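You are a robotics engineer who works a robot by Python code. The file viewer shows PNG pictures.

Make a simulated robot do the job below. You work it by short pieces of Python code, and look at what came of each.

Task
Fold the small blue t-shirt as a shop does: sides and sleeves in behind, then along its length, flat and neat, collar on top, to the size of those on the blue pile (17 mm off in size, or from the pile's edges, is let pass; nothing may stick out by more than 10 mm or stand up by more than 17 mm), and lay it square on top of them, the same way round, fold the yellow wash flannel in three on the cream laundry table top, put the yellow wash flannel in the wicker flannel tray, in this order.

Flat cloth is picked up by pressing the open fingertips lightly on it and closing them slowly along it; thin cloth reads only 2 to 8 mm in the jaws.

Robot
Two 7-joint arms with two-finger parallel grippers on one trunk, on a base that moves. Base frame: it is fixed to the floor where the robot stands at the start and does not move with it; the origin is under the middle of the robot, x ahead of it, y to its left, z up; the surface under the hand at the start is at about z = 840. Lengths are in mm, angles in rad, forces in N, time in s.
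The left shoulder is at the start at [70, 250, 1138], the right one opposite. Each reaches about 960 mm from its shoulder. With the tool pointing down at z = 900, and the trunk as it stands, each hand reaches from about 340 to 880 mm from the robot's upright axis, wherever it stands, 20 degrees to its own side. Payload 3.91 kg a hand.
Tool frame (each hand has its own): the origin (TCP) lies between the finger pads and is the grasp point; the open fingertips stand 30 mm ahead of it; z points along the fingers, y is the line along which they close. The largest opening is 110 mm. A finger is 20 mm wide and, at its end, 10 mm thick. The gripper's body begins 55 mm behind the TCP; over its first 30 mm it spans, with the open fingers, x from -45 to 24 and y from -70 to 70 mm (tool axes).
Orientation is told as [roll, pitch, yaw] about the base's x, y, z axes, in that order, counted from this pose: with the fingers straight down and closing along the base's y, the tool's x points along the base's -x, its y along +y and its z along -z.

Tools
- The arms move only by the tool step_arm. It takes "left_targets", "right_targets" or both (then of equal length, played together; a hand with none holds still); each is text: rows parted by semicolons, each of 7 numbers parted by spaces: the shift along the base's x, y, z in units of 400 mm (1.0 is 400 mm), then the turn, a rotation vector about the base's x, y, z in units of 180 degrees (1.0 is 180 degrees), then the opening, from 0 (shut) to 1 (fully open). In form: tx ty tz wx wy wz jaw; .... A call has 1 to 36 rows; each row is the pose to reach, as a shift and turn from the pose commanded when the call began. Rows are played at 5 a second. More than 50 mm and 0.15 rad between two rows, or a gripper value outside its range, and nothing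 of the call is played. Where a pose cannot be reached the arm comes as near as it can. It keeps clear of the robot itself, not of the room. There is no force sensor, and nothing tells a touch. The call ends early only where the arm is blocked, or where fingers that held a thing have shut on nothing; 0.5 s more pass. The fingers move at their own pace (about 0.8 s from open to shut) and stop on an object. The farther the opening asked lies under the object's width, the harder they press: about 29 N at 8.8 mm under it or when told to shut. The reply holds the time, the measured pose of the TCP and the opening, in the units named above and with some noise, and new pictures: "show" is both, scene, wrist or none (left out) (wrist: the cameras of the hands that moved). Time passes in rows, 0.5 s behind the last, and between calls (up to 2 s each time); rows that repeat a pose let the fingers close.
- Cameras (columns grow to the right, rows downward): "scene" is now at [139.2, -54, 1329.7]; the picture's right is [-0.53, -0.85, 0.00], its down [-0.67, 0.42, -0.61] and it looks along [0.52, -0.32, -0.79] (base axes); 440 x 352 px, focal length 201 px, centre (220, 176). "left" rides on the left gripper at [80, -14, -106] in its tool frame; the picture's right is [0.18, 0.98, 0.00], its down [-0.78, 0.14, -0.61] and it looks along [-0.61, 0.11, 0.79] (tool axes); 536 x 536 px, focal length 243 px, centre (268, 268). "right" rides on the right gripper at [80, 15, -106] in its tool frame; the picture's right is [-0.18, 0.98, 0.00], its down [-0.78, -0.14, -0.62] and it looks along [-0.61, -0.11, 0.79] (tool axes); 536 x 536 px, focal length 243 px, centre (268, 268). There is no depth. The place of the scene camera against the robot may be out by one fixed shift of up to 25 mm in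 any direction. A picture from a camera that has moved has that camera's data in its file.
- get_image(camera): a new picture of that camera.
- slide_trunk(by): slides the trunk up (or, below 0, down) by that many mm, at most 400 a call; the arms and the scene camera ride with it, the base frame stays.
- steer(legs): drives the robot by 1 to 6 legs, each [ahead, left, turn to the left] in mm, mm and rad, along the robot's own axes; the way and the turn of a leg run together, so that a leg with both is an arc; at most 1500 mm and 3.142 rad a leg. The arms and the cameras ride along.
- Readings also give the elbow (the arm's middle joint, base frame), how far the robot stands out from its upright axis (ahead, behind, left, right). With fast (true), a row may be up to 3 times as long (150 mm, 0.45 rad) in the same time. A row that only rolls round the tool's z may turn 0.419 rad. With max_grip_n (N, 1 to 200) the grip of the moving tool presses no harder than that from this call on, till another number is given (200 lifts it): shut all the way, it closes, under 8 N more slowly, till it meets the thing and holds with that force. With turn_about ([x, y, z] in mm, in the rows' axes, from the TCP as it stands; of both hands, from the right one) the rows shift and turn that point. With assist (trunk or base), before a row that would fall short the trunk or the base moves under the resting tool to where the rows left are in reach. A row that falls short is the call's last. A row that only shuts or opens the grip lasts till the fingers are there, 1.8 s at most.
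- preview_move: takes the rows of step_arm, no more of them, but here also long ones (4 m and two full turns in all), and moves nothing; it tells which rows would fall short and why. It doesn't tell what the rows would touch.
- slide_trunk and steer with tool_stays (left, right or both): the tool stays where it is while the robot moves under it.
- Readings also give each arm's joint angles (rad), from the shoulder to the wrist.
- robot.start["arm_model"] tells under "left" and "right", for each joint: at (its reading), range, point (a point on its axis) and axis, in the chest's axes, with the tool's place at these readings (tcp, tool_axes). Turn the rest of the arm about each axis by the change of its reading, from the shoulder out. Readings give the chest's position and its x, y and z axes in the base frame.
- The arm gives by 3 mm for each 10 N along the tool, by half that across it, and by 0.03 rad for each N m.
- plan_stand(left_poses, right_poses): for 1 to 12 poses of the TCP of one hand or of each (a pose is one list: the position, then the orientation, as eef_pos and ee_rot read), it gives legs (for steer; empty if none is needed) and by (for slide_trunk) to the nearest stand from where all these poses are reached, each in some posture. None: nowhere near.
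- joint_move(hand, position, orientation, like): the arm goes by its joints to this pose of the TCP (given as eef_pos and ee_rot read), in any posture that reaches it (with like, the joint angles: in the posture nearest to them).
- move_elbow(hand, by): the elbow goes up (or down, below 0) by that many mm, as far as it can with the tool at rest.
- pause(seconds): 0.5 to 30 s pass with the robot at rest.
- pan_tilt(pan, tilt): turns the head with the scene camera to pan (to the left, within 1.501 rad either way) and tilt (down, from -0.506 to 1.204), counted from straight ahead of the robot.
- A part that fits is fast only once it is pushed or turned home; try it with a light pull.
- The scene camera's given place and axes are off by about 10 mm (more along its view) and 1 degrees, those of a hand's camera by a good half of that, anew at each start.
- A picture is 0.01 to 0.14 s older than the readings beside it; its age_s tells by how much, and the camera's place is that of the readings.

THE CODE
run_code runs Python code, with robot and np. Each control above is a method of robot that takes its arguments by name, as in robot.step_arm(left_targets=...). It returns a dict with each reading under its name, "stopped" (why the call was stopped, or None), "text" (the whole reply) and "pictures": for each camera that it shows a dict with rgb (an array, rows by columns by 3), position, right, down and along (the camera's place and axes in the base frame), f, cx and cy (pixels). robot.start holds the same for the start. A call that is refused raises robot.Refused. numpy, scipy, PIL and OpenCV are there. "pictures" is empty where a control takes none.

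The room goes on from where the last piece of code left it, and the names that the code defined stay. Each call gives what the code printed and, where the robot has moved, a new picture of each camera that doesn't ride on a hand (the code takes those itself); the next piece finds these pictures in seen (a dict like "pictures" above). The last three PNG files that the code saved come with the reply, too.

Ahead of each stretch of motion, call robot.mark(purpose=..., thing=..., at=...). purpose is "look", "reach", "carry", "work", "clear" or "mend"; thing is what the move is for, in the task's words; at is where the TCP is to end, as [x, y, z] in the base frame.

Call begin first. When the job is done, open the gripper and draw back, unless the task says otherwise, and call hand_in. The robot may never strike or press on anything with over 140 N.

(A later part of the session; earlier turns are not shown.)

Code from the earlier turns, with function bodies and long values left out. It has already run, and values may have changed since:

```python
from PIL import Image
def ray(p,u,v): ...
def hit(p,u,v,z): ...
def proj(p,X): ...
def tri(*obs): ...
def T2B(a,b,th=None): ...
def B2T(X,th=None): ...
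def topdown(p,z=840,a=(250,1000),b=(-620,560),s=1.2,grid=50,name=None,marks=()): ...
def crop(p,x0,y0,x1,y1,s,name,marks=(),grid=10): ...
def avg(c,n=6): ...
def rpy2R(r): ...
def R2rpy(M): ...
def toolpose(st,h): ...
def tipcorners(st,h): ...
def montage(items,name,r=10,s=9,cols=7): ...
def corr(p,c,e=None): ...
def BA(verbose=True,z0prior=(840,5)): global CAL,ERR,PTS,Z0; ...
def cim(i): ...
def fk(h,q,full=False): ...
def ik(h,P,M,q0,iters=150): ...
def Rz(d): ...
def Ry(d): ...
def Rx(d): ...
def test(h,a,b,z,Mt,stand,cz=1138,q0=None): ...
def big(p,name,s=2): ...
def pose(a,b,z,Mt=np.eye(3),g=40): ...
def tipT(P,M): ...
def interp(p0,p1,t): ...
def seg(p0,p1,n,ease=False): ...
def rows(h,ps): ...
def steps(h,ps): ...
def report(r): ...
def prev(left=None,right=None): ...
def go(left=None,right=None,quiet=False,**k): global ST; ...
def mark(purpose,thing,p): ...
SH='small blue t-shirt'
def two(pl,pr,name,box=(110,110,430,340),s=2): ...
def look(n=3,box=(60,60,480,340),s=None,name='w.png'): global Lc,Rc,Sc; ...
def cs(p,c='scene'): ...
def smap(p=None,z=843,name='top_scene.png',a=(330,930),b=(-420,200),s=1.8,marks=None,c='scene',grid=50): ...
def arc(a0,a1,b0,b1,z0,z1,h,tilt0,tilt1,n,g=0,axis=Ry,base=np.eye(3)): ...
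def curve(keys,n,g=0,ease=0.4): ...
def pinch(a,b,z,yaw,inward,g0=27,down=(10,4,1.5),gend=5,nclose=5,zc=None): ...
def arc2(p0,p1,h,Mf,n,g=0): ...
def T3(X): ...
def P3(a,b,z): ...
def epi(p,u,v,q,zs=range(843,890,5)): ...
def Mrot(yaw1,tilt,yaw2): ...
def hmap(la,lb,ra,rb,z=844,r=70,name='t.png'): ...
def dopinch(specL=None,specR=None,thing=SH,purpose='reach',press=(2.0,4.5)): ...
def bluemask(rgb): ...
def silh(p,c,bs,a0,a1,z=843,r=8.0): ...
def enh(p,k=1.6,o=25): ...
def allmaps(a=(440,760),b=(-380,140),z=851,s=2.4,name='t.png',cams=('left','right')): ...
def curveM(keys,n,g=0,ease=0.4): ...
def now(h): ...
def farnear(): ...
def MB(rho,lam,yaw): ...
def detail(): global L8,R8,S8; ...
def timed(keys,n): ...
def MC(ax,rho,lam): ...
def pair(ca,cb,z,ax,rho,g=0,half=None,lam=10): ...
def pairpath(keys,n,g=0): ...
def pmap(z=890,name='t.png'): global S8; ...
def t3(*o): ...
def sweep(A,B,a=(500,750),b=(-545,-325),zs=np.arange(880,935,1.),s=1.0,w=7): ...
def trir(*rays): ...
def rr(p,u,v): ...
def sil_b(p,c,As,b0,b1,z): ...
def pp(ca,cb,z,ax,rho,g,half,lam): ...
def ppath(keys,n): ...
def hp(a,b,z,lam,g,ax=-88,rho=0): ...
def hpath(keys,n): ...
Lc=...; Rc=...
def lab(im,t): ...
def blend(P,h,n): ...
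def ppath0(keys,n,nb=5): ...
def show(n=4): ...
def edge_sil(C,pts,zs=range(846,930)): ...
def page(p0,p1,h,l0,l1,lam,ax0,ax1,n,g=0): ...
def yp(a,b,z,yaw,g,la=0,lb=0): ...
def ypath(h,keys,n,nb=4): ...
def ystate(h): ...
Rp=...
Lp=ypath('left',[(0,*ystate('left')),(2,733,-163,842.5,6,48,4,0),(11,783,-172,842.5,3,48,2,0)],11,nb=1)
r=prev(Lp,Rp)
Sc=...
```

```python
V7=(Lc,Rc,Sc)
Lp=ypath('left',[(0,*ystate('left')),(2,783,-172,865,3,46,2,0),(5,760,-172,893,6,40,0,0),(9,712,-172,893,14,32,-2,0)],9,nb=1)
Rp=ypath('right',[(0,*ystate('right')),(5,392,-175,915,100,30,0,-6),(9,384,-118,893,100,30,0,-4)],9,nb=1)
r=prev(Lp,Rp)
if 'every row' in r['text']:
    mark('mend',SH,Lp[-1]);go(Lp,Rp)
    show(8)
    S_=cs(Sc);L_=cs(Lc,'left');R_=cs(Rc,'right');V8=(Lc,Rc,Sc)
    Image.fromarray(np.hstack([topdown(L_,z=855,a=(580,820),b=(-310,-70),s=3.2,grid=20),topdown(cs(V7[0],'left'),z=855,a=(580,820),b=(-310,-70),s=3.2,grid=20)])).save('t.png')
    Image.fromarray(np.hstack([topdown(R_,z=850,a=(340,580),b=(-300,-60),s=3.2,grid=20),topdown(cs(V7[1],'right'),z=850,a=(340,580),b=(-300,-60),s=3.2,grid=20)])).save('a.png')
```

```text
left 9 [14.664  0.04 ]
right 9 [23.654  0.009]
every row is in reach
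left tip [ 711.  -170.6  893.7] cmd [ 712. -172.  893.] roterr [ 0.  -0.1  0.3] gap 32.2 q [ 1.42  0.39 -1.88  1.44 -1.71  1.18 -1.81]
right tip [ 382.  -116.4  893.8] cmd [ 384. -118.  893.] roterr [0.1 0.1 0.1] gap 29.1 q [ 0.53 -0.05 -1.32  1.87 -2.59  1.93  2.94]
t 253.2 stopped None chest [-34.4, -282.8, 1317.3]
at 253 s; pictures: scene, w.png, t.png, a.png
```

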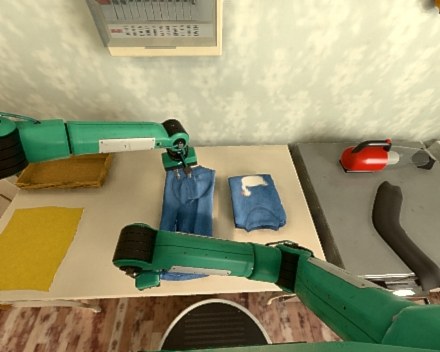

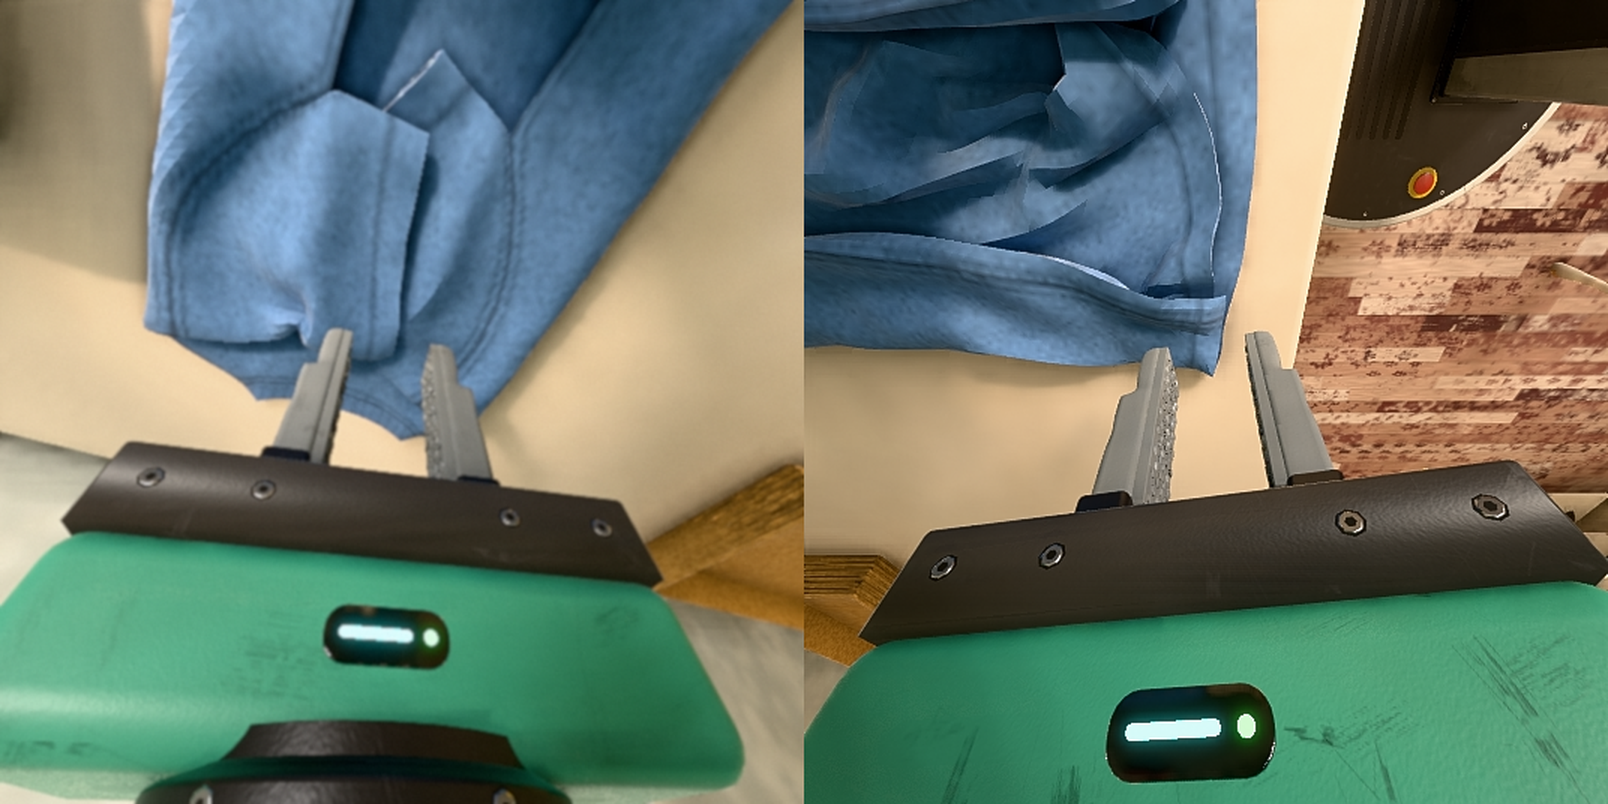

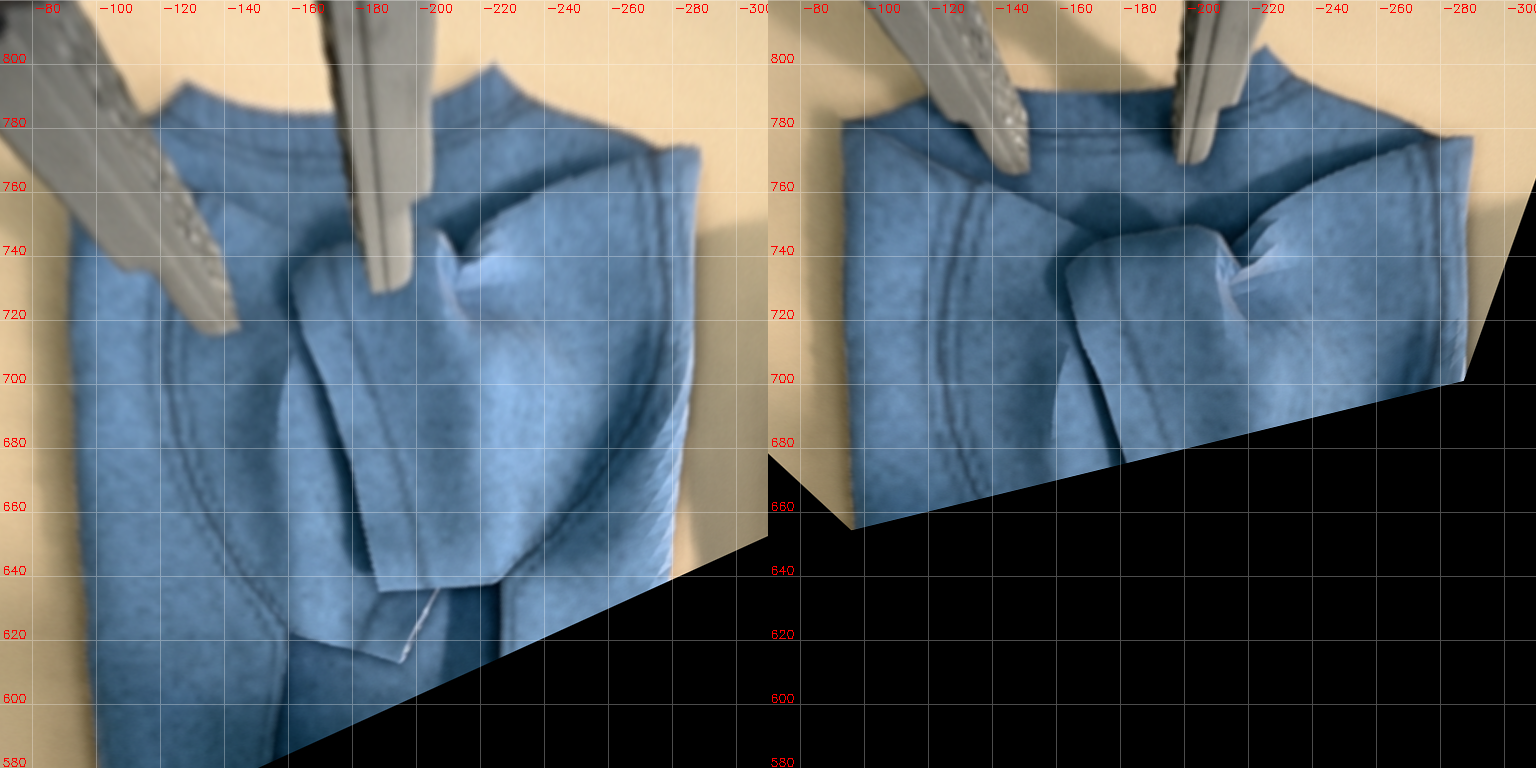

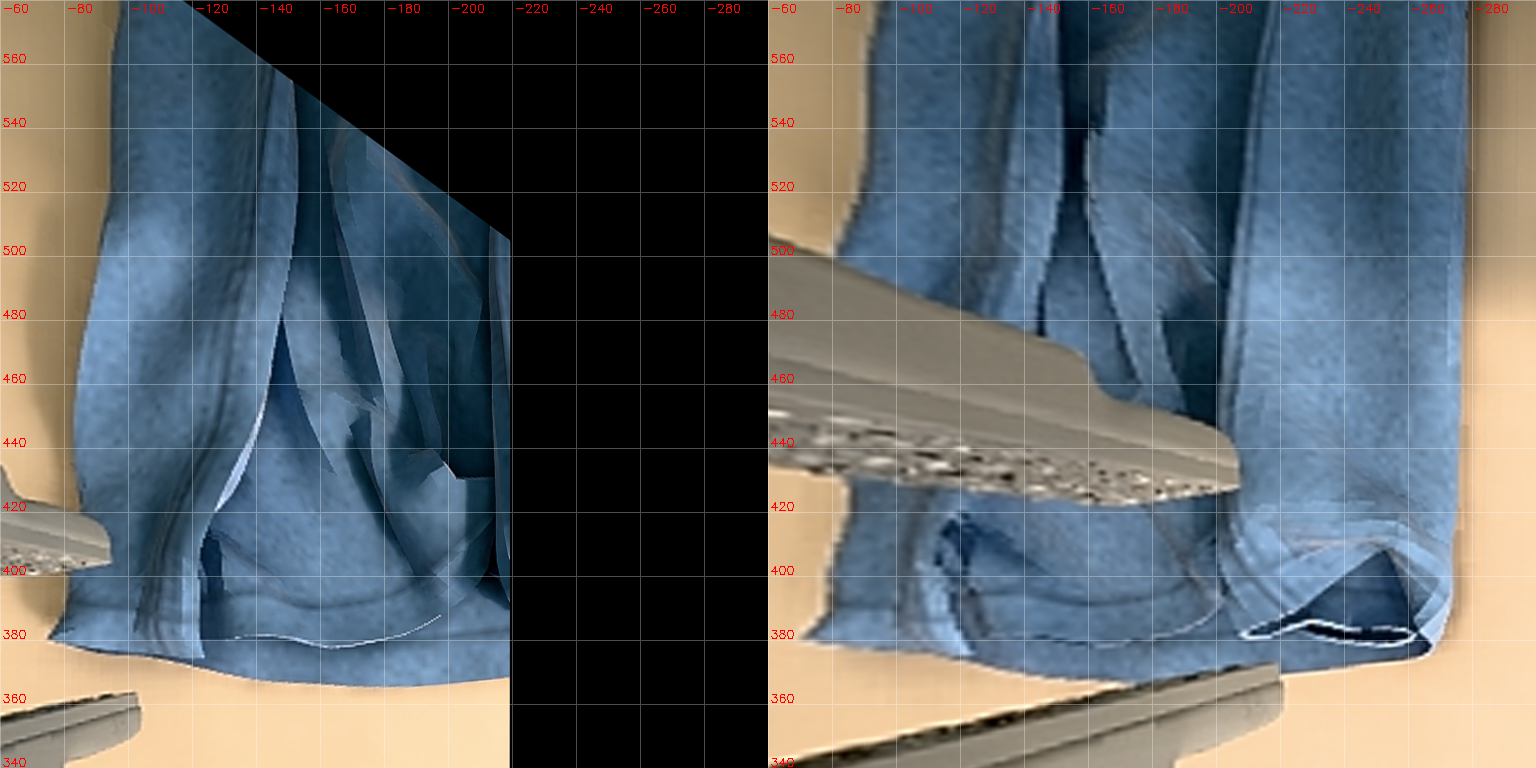

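```python
Lp=ypath('left',[(0,*ystate('left')),(3,724,-172,864,16,32,0,3),(5,725,-172,851.5,16,32,0,3),(10,721.5,-184,850.5,16,6,0,3),(11,721.5,-184,850.5,16,0,0,3),(14,718,-174,872,17,0,0,10)],14,nb=1)
Rp=ypath('right',[(0,*ystate('right')),(6,420,-215,905,100,30,0,-5),(14,440,-238,900,100,40,0,-6)],14,nb=1)
r=prev(Lp,Rp)
if 'every row' in r['text']:
    mark('mend',SH,Lp[-1]);go(Lp,Rp)
    show(8)
```

```text
left 14 [13.097  0.064]
right 14 [23.179  0.003]
every row is in reach
left tip [ 717.1 -173.4  873.1] cmd [ 718. -174.  872.] roterr [ 0.1 -0.1  0.2] gap 4.0 q [ 1.34  0.44 -1.8   1.39 -1.62  1.06 -1.91]
right tip [ 438.9 -237.1  900.6] cmd [ 440. -238.  900.] roterr [ 0.  -0.1  0.2] gap 41.1 q [ 0.55  0.26 -1.17  2.07 -2.46  1.87  2.81]
t 256.7 stopped None chest [-34.2, -283.5, 1318.1]
at 257 s; pictures: scene, w.png
```

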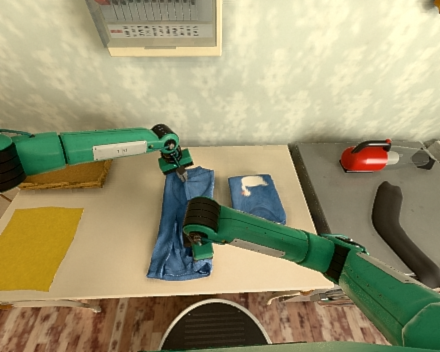

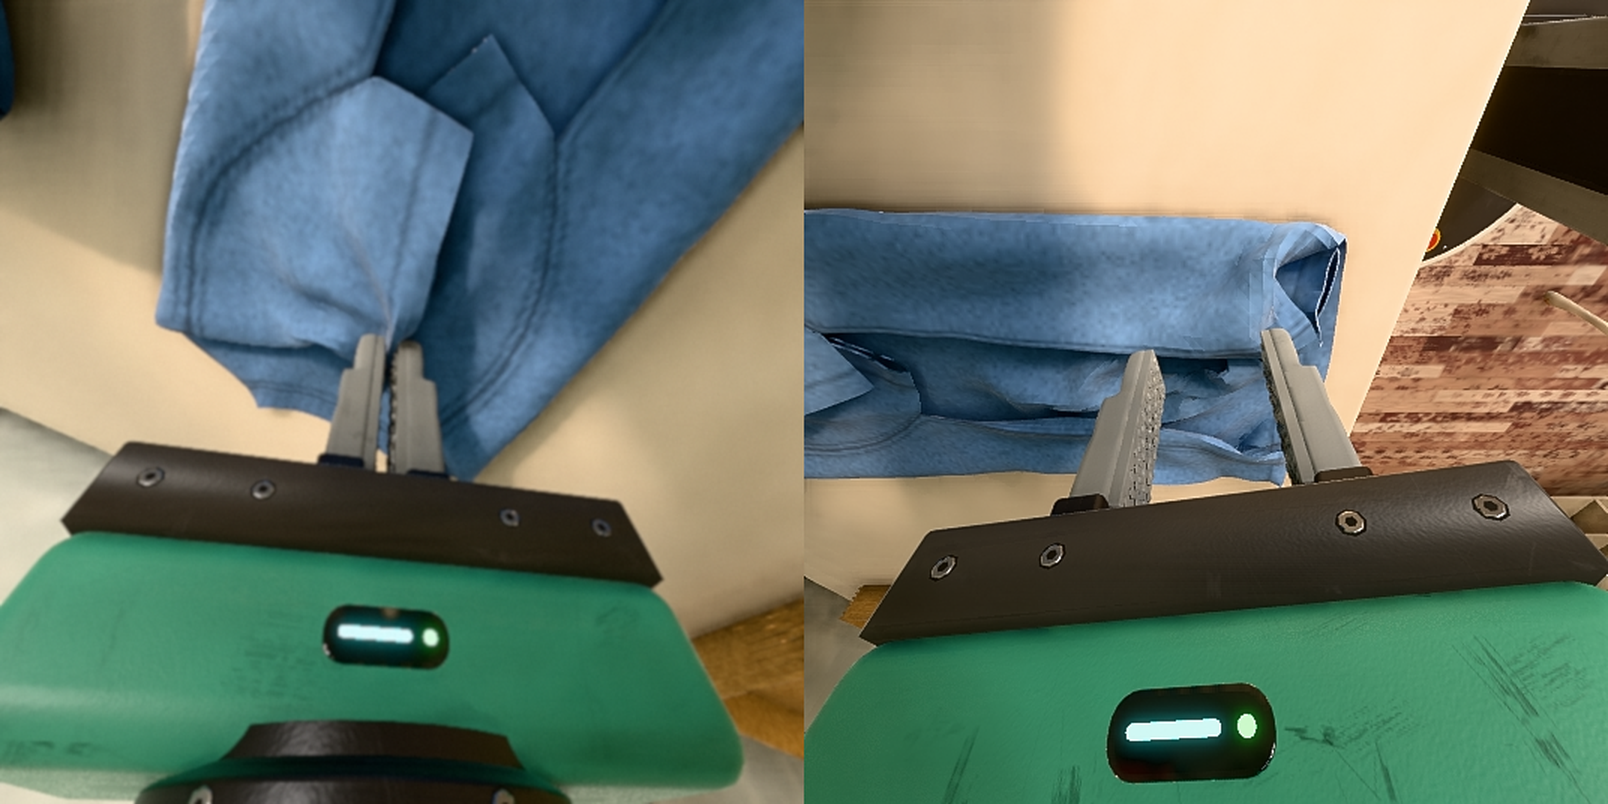

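```python
Lp=ypath('left',[(0,*ystate('left')),(4,712,-148,874,20,0,0,24),(8,705,-126,868,22,0,0,34)],8,nb=1)
r=prev(Lp,None)
def wmap(a=(340,830),b=(-320,-40),z=850,s=2.3,name='t.png',cams=('scene','left','right')):
    global S_,L_,R_
    S_=cs(Sc);L_=cs(Lc,'left');R_=cs(Rc,'right');d=dict(scene=S_,left=L_,right=R_)
    Image.fromarray(np.hstack([topdown(d[c],z=z,a=a,b=b,s=s,grid=20) for c in cams])).save(name)
if 'every row' in r['text']:
    mark('mend',SH,Lp[-1]);go(Lp,None)
    show(8);wmap(s=2.1)
```

```text
left 8 [9.016 0.069]
every row is in reach
left tip [ 703.4 -124.6  868.5] cmd [ 705. -126.  868.] roterr [-0.  -0.1  0.5] gap 3.9 q [ 1.14  0.69 -1.6   1.42 -1.32  0.87 -2.27]
right tip [ 438.4 -236.4  901. ] cmd [ 440. -238.  900.] roterr [ 0.  -0.1  0.2] gap 41.1 q [ 0.55  0.26 -1.17  2.07 -2.46  1.87  2.81]
t 258.8 stopped None chest [-34.3, -282.5, 1318.2]
at 259 s; pictures: scene, w.png, t.png
```

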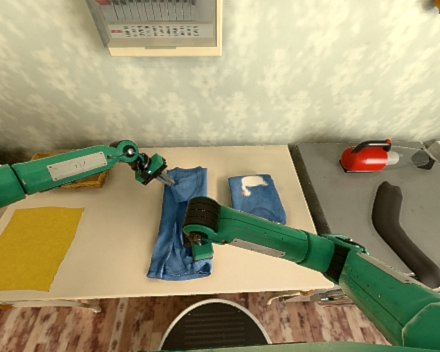

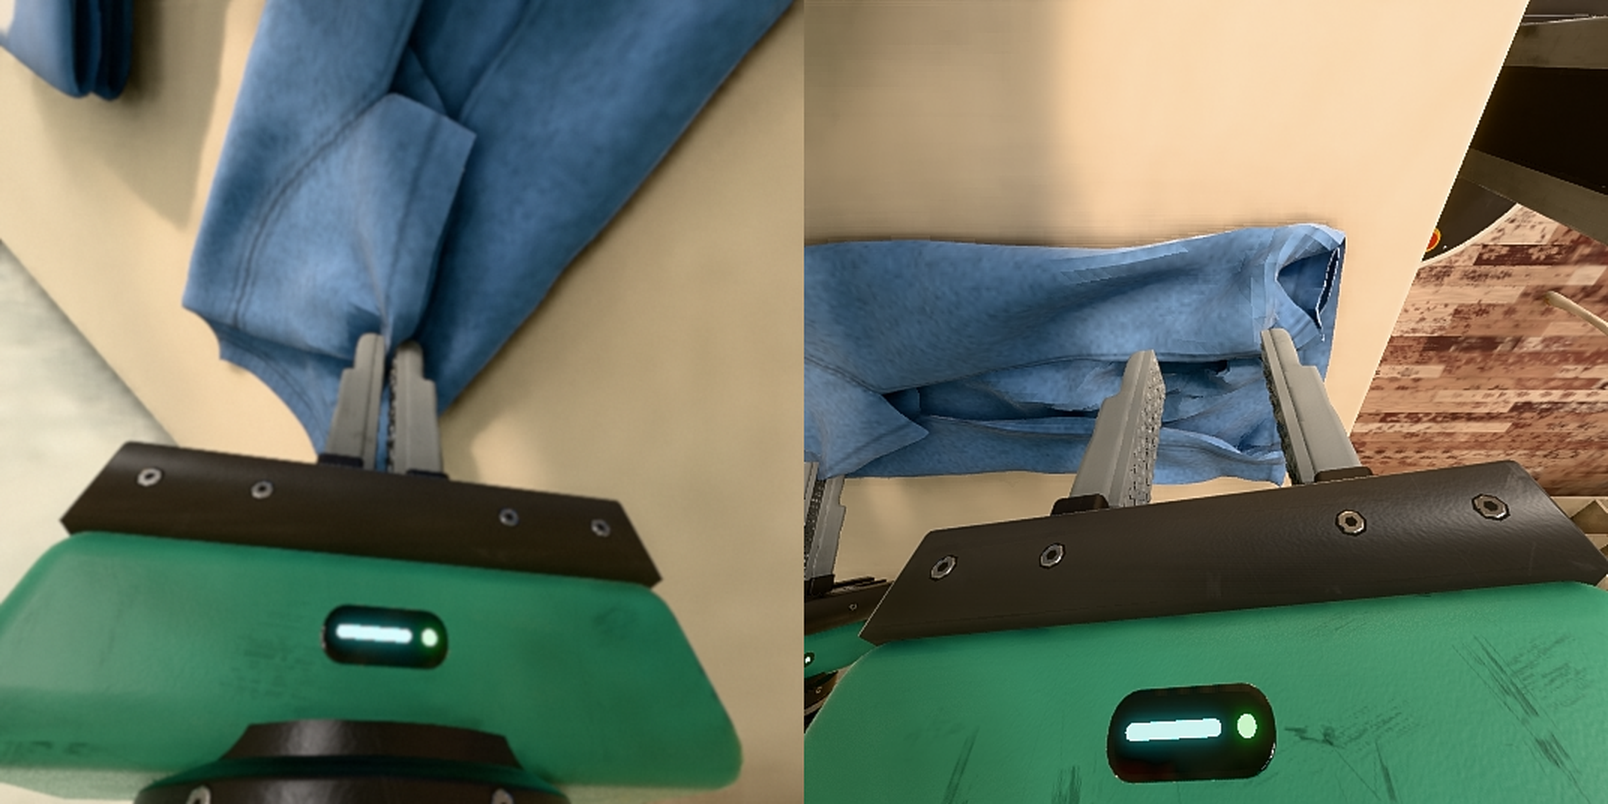

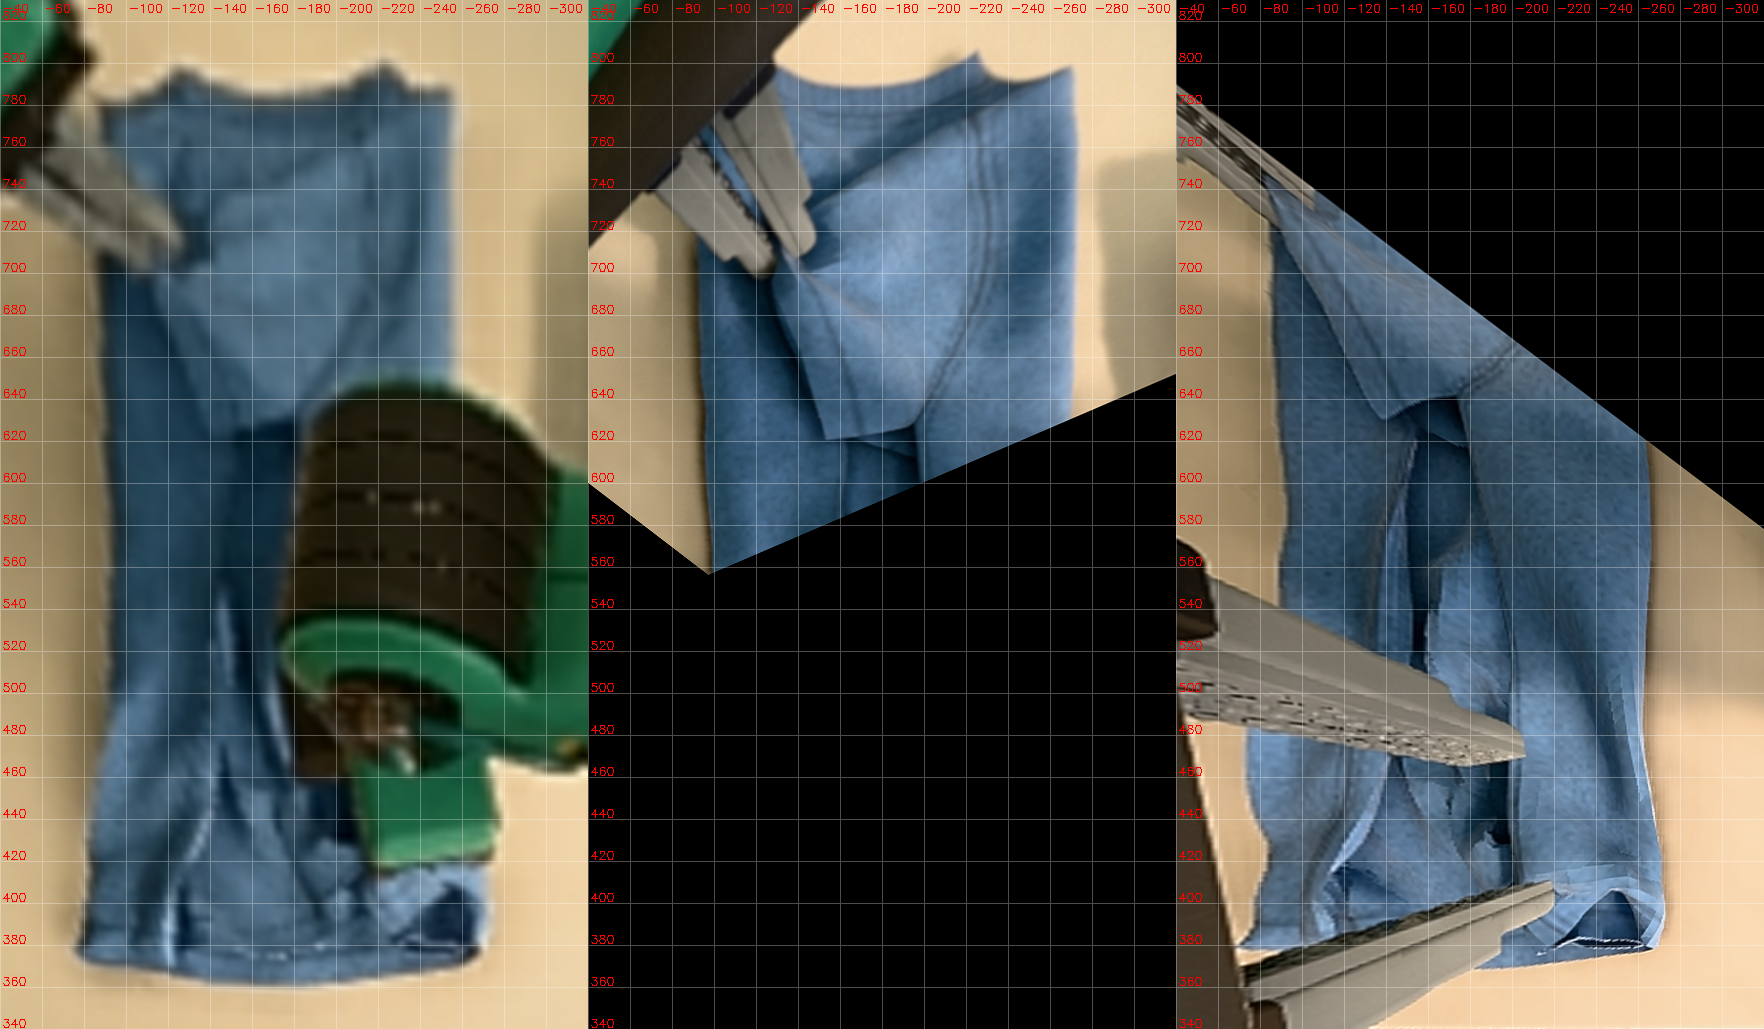

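```python
def pats(h,pts,yaw,g,zp=844.,zu=868.,la=0,lb=0,lead=None):
    "fingertip pats at the points; starts from the commanded pose"
    out=[]
    for i,(a,b) in enumerate(pts):
        if i:
            a0,b0=pts[i-1];d=np.hypot(a-a0,b-b0)
            out.append(yp(a0,b0,zp+0.55*(zu-zp),yaw,g,la,lb))
            n=max(2,int(np.ceil(d/42))+1)
            for t in np.arange(1,n+1)/n:
                t=0.15+0.8*(t-1/n)/(1-1/n)
                out.append(yp(a0+(a-a0)*t,b0+(b-b0)*t,zu,yaw,g,la,lb))
        out+= [yp(a,b,zp+9,yaw,g,la,lb),yp(a,b,zp+1,yaw,g,la,lb),yp(a,b,zp,yaw,g,la,lb)]
    return out
Rp=ypath('right',[(0,*ystate('right')),(6,640,-258,905,95,40,0,-3),(11,746,-256,878,92,38,0,0)],11,nb=1)
Rp+=pats('right',[(748,-256),(652,-259)],92,38)
Rp+=ypath('right',[(0,652,-259,844,92,38,0,0),(2,648,-260,872,92,38,0,0),(5,575,-262,895,93,38,0,-4)],5,nb=1e-9)
Lp=ypath('left',[(0,*ystate('left')),(5,703,-119,861,22,0,0,36)],5,nb=1);Lp+=[Lp[-1]]*(len(Rp)-5)
r=prev(Lp,Rp)
if 'every row' in r['text']:
    mark('mend',SH,Rp[-6]);go(Lp,Rp)
    show(8);wmap(a=(480,830),s=2.2)
```

```text
left 27 [2.223 0.007]
right 27 [39.357  0.035]
every row is in reach
left tip [ 701.9 -117.8  862.1] cmd [ 703. -119.  861.] roterr [0.3 0.2 0.4] gap 3.9 q [ 1.11  0.7  -1.57  1.4  -1.28  0.86 -2.33]
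right tip [ 573.5 -261.   896. ] cmd [ 575. -262.  895.] roterr [ 0.1 -0.1  0.2] gap 38.1 q [ 0.69  0.25 -1.04  1.77 -2.38  1.8   2.68]
t 265.4 stopped None chest [-33.9, -282.9, 1318.3]
at 265 s; pictures: scene, w.png, t.png
```

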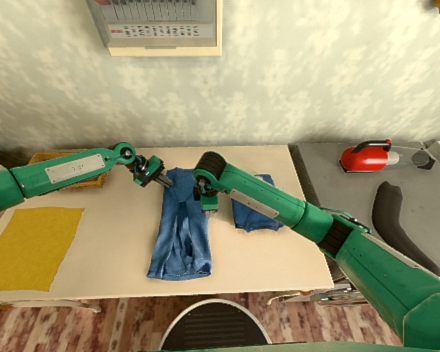

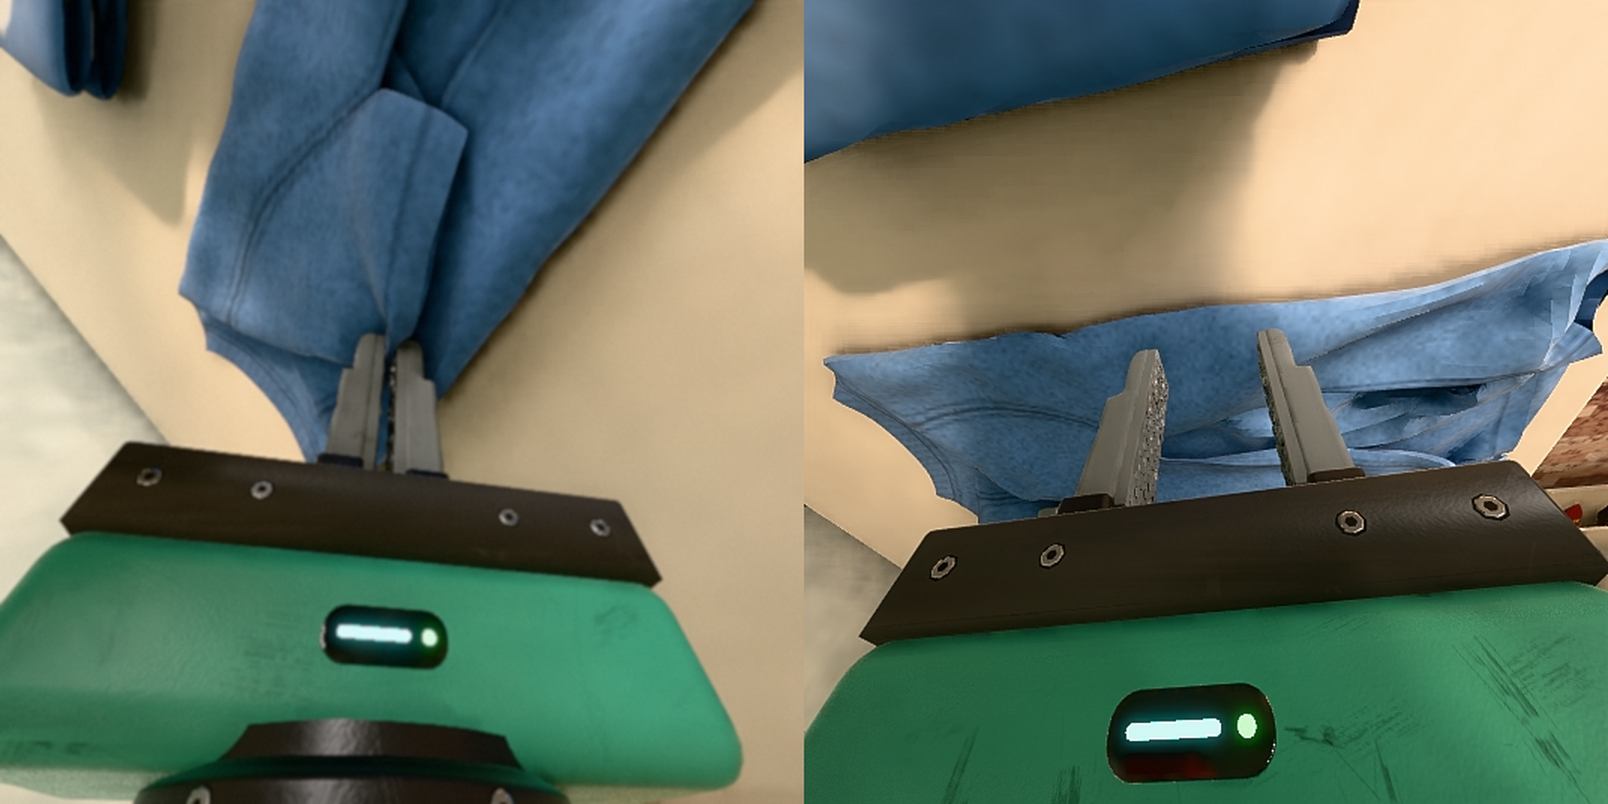

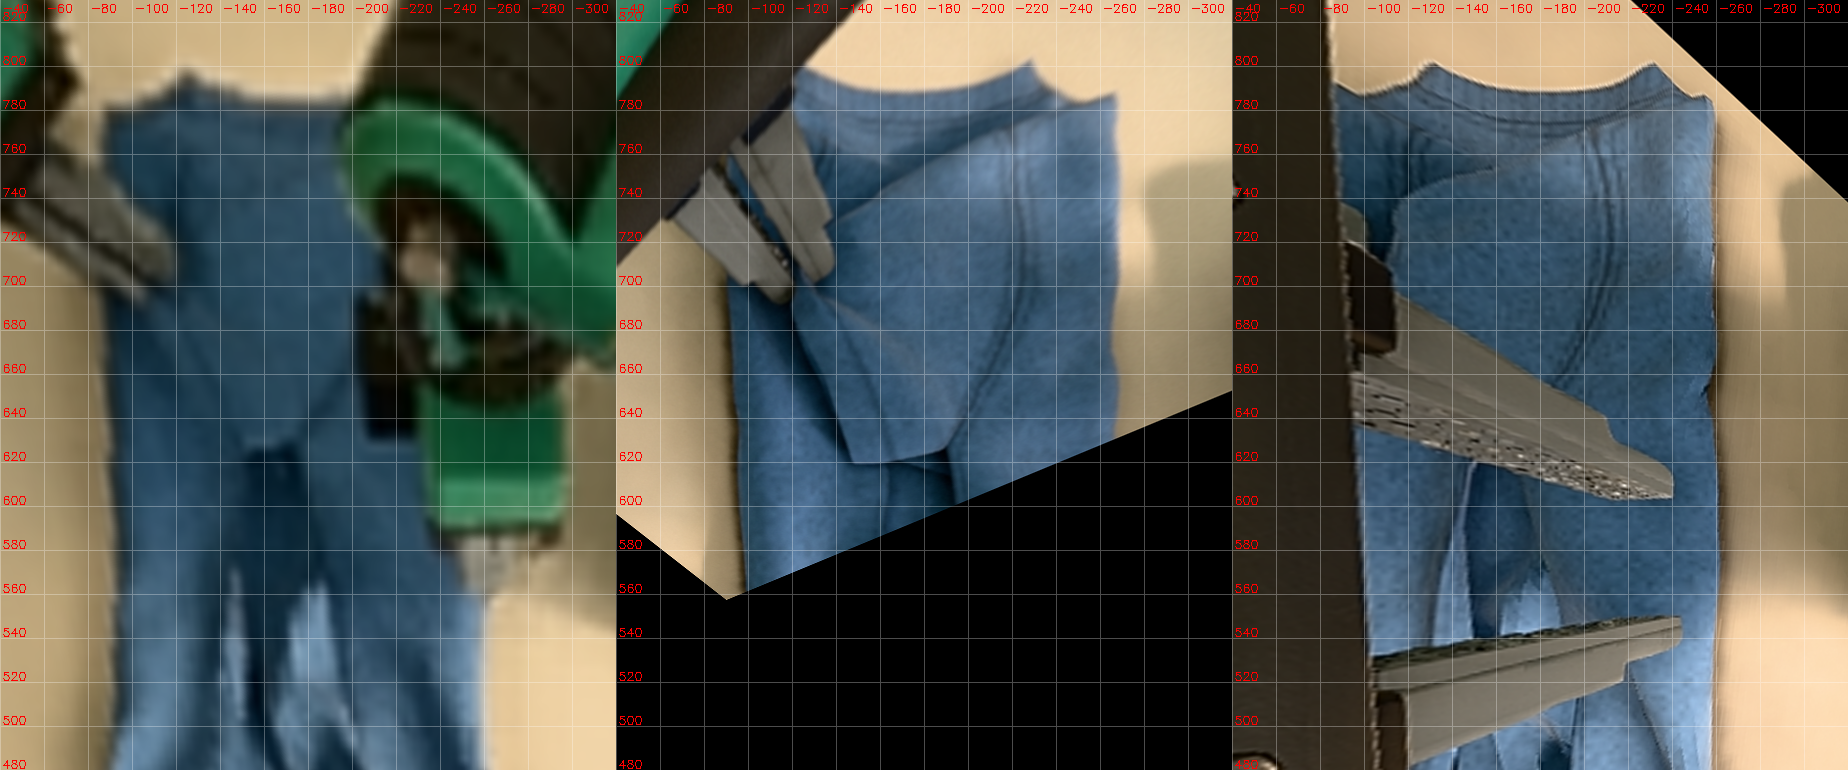

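```python
Rp=ypath('right',[(0,*ystate('right')),(2,558,-262,868,93,38,0,0)],2,nb=1)
Rp+=pats('right',[(556,-262),(464,-264)],93,38)
Rp+=ypath('right',[(0,464,-264,844,93,38,0,0),(2,464,-260,866,94,38,0,0),(4,456,-248,853,95,38,0,0),(8,392,-246,850,96,38,0,0),(10,394,-255,866,96,38,0,0),(11,400,-266,862,96,38,0,0)],11,nb=1e-9)
Rp+=pats('right',[(401,-267)],96,38)
Rp+=ypath('right',[(0,401,-267,844,96,38,0,0),(2,403,-265,870,96,38,0,0),(6,440,-235,900,98,38,0,-4)],6,nb=1e-9)
Lp=ypath('left',[(0,*ystate('left')),(1,703,-119,859,22,12,0,36),(2,703,-117,859,22,14,0,36),(5,700,-92,872,26,18,0,32),(11,728,-82,895,60,32,0,12),(16,750,-90,872,90,38,0,0)],16,nb=1)
Lp+=pats('left',[(752,-91),(656,-93)],91,38)
Lp+=ypath('left',[(0,656,-93,844,91,38,0,0),(2,652,-92,872,91,38,0,0),(7,560,-85,905,91,34,4,2)],7,nb=1e-9)
print(len(Lp),len(Rp));n=max(len(Lp),len(Rp));Lp+=[Lp[-1]]*(n-len(Lp));Rp+=[Rp[-1]]*(n-len(Rp))
r=prev(Lp,Rp)
if 'every row' in r['text']:
    mark('mend',SH,Rp[-7]);go(Lp,Rp)
    show(8);wmap(s=2.1)
```

```text
34 33
left 34 [27.873  0.128]
right 34 [24.539  0.035]
every row is in reach
left tip [558.2 -83.8 906.4] cmd [560. -85. 905.] roterr [0.3 0.  0.2] gap 33.8 q [ 1.45  0.74 -1.95  1.95 -1.76  1.17 -0.32]
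right tip [ 438.6 -233.4  900.9] cmd [ 440. -235.  900.] roterr [ 0.1 -0.2  0.2] gap 38.1 q [ 0.55  0.23 -1.18  2.05 -2.48  1.91  2.85]
t 273.1 stopped None chest [-34.6, -282.6, 1318.0]
at 273 s; pictures: scene, w.png, t.png
```

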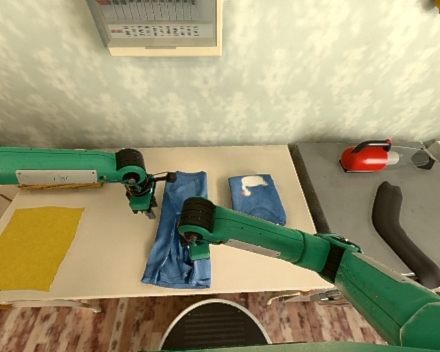

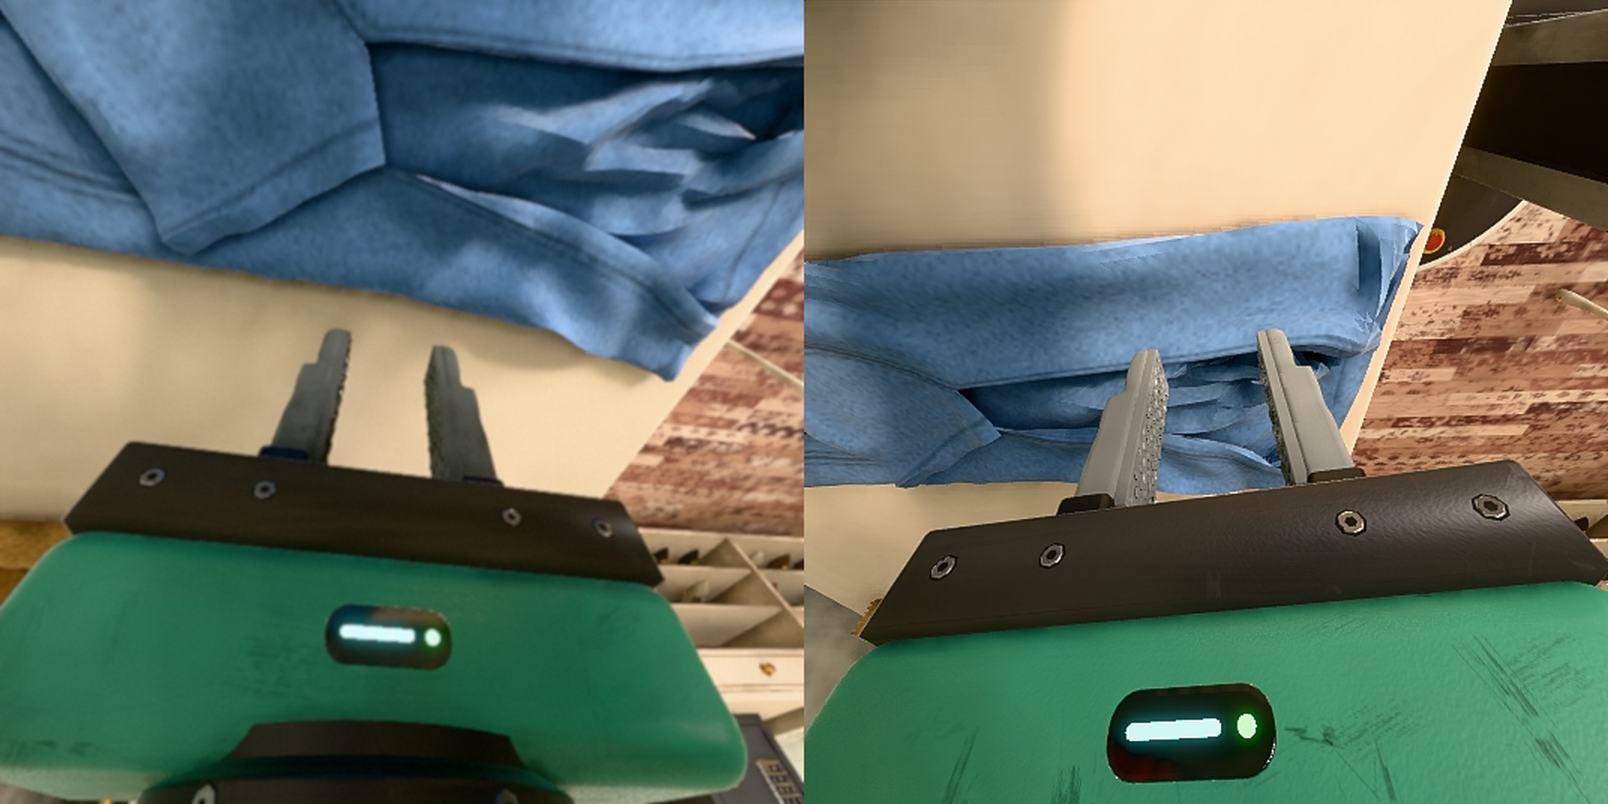

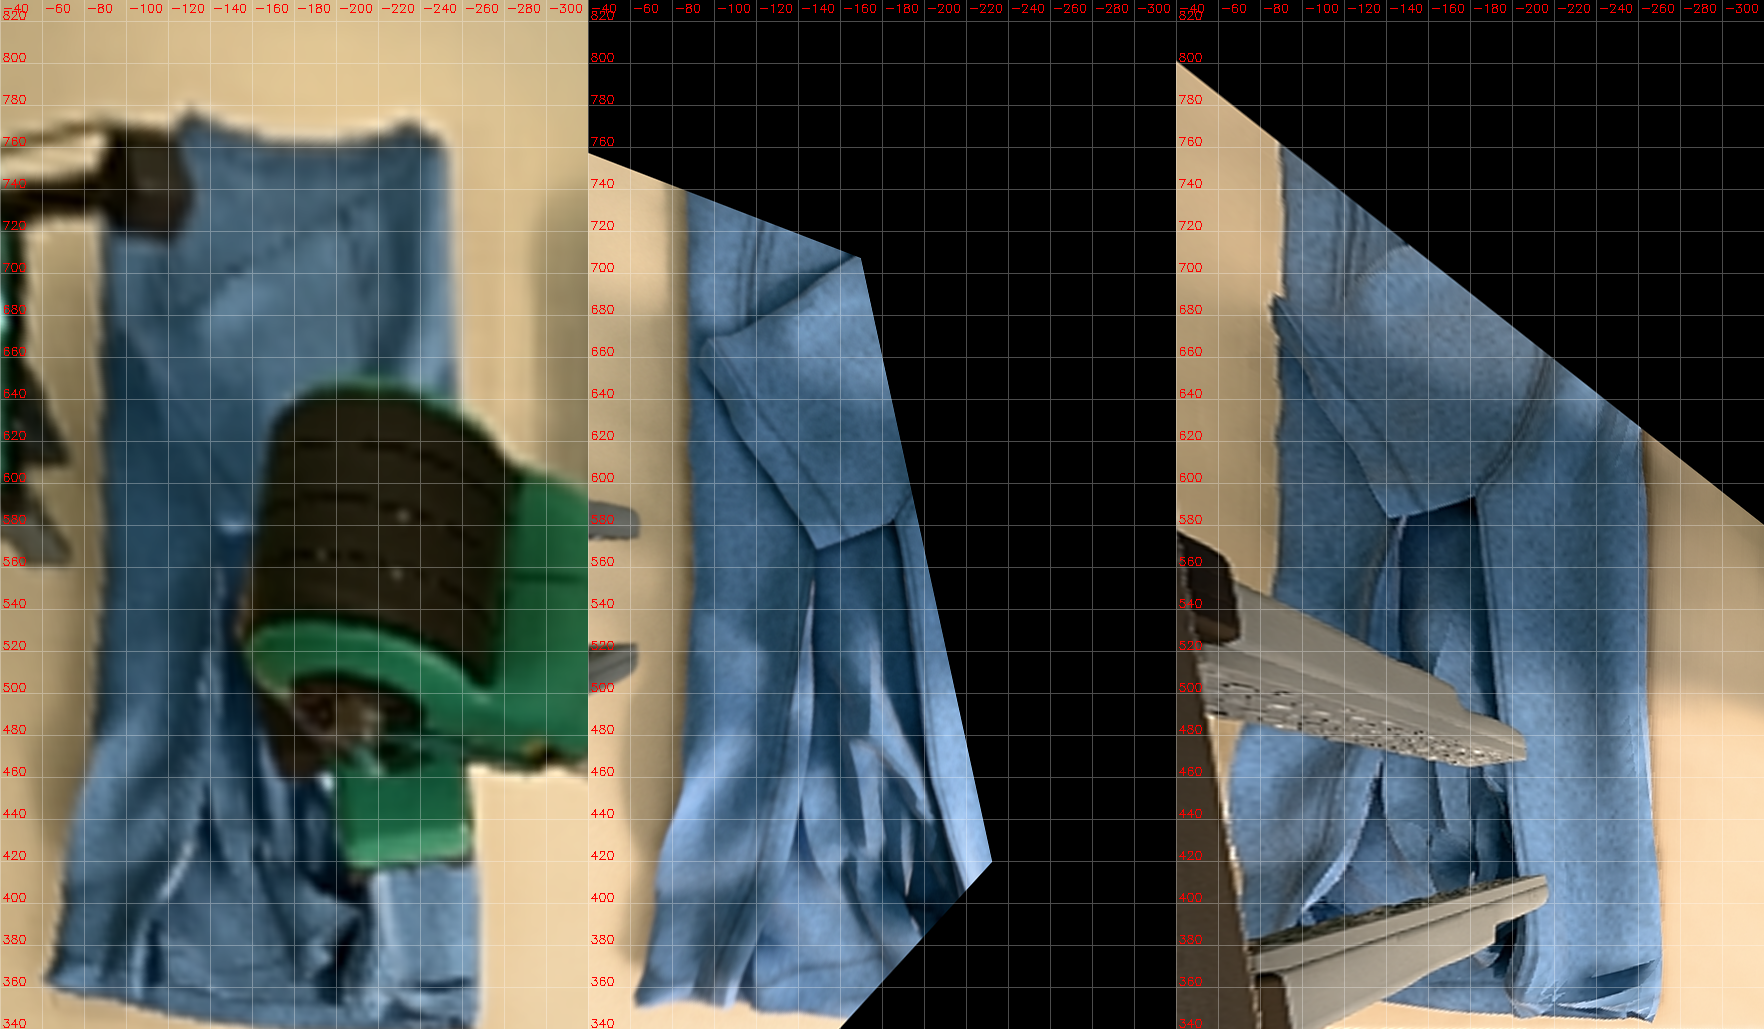

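```python
Lp=ypath('left',[(0,*ystate('left')),(5,440,-92,905,90,32,8,8),(9,362,-102,888,88,30,10,12)],9,nb=1)
Rp=ypath('right',[(0,*ystate('right')),(5,410,-240,895,97,38,0,-11),(9,392,-240,885,96,38,0,-13)],9,nb=1)
r=prev(Lp,Rp)
if 'every row' in r['text']:
    mark('mend',SH,Lp[-1]);go(Lp,Rp)
    show(8);wmap(a=(310,520),b=(-300,-40),s=3.3,cams=('left','right'))
```

```text
left 9 [25.526  0.028]
right 9 [7.133 0.032]
every row is in reach
left tip [ 360.5 -100.8  889.8] cmd [ 362. -102.  888.] roterr [ 0.1 -0.   0.4] gap 30.8 q [ 1.28  0.92 -2.05  2.37 -2.04  1.03 -0.07]
right tip [ 390.4 -238.5  885.9] cmd [ 392. -240.  885.] roterr [-0.  -0.2  0.2] gap 38.1 q [ 0.42  0.33 -1.18  2.18 -2.55  1.75  2.88]
t 275.3 stopped None chest [-35.7, -282.1, 1318.1]
at 275 s; pictures: scene, w.png, t.png
```

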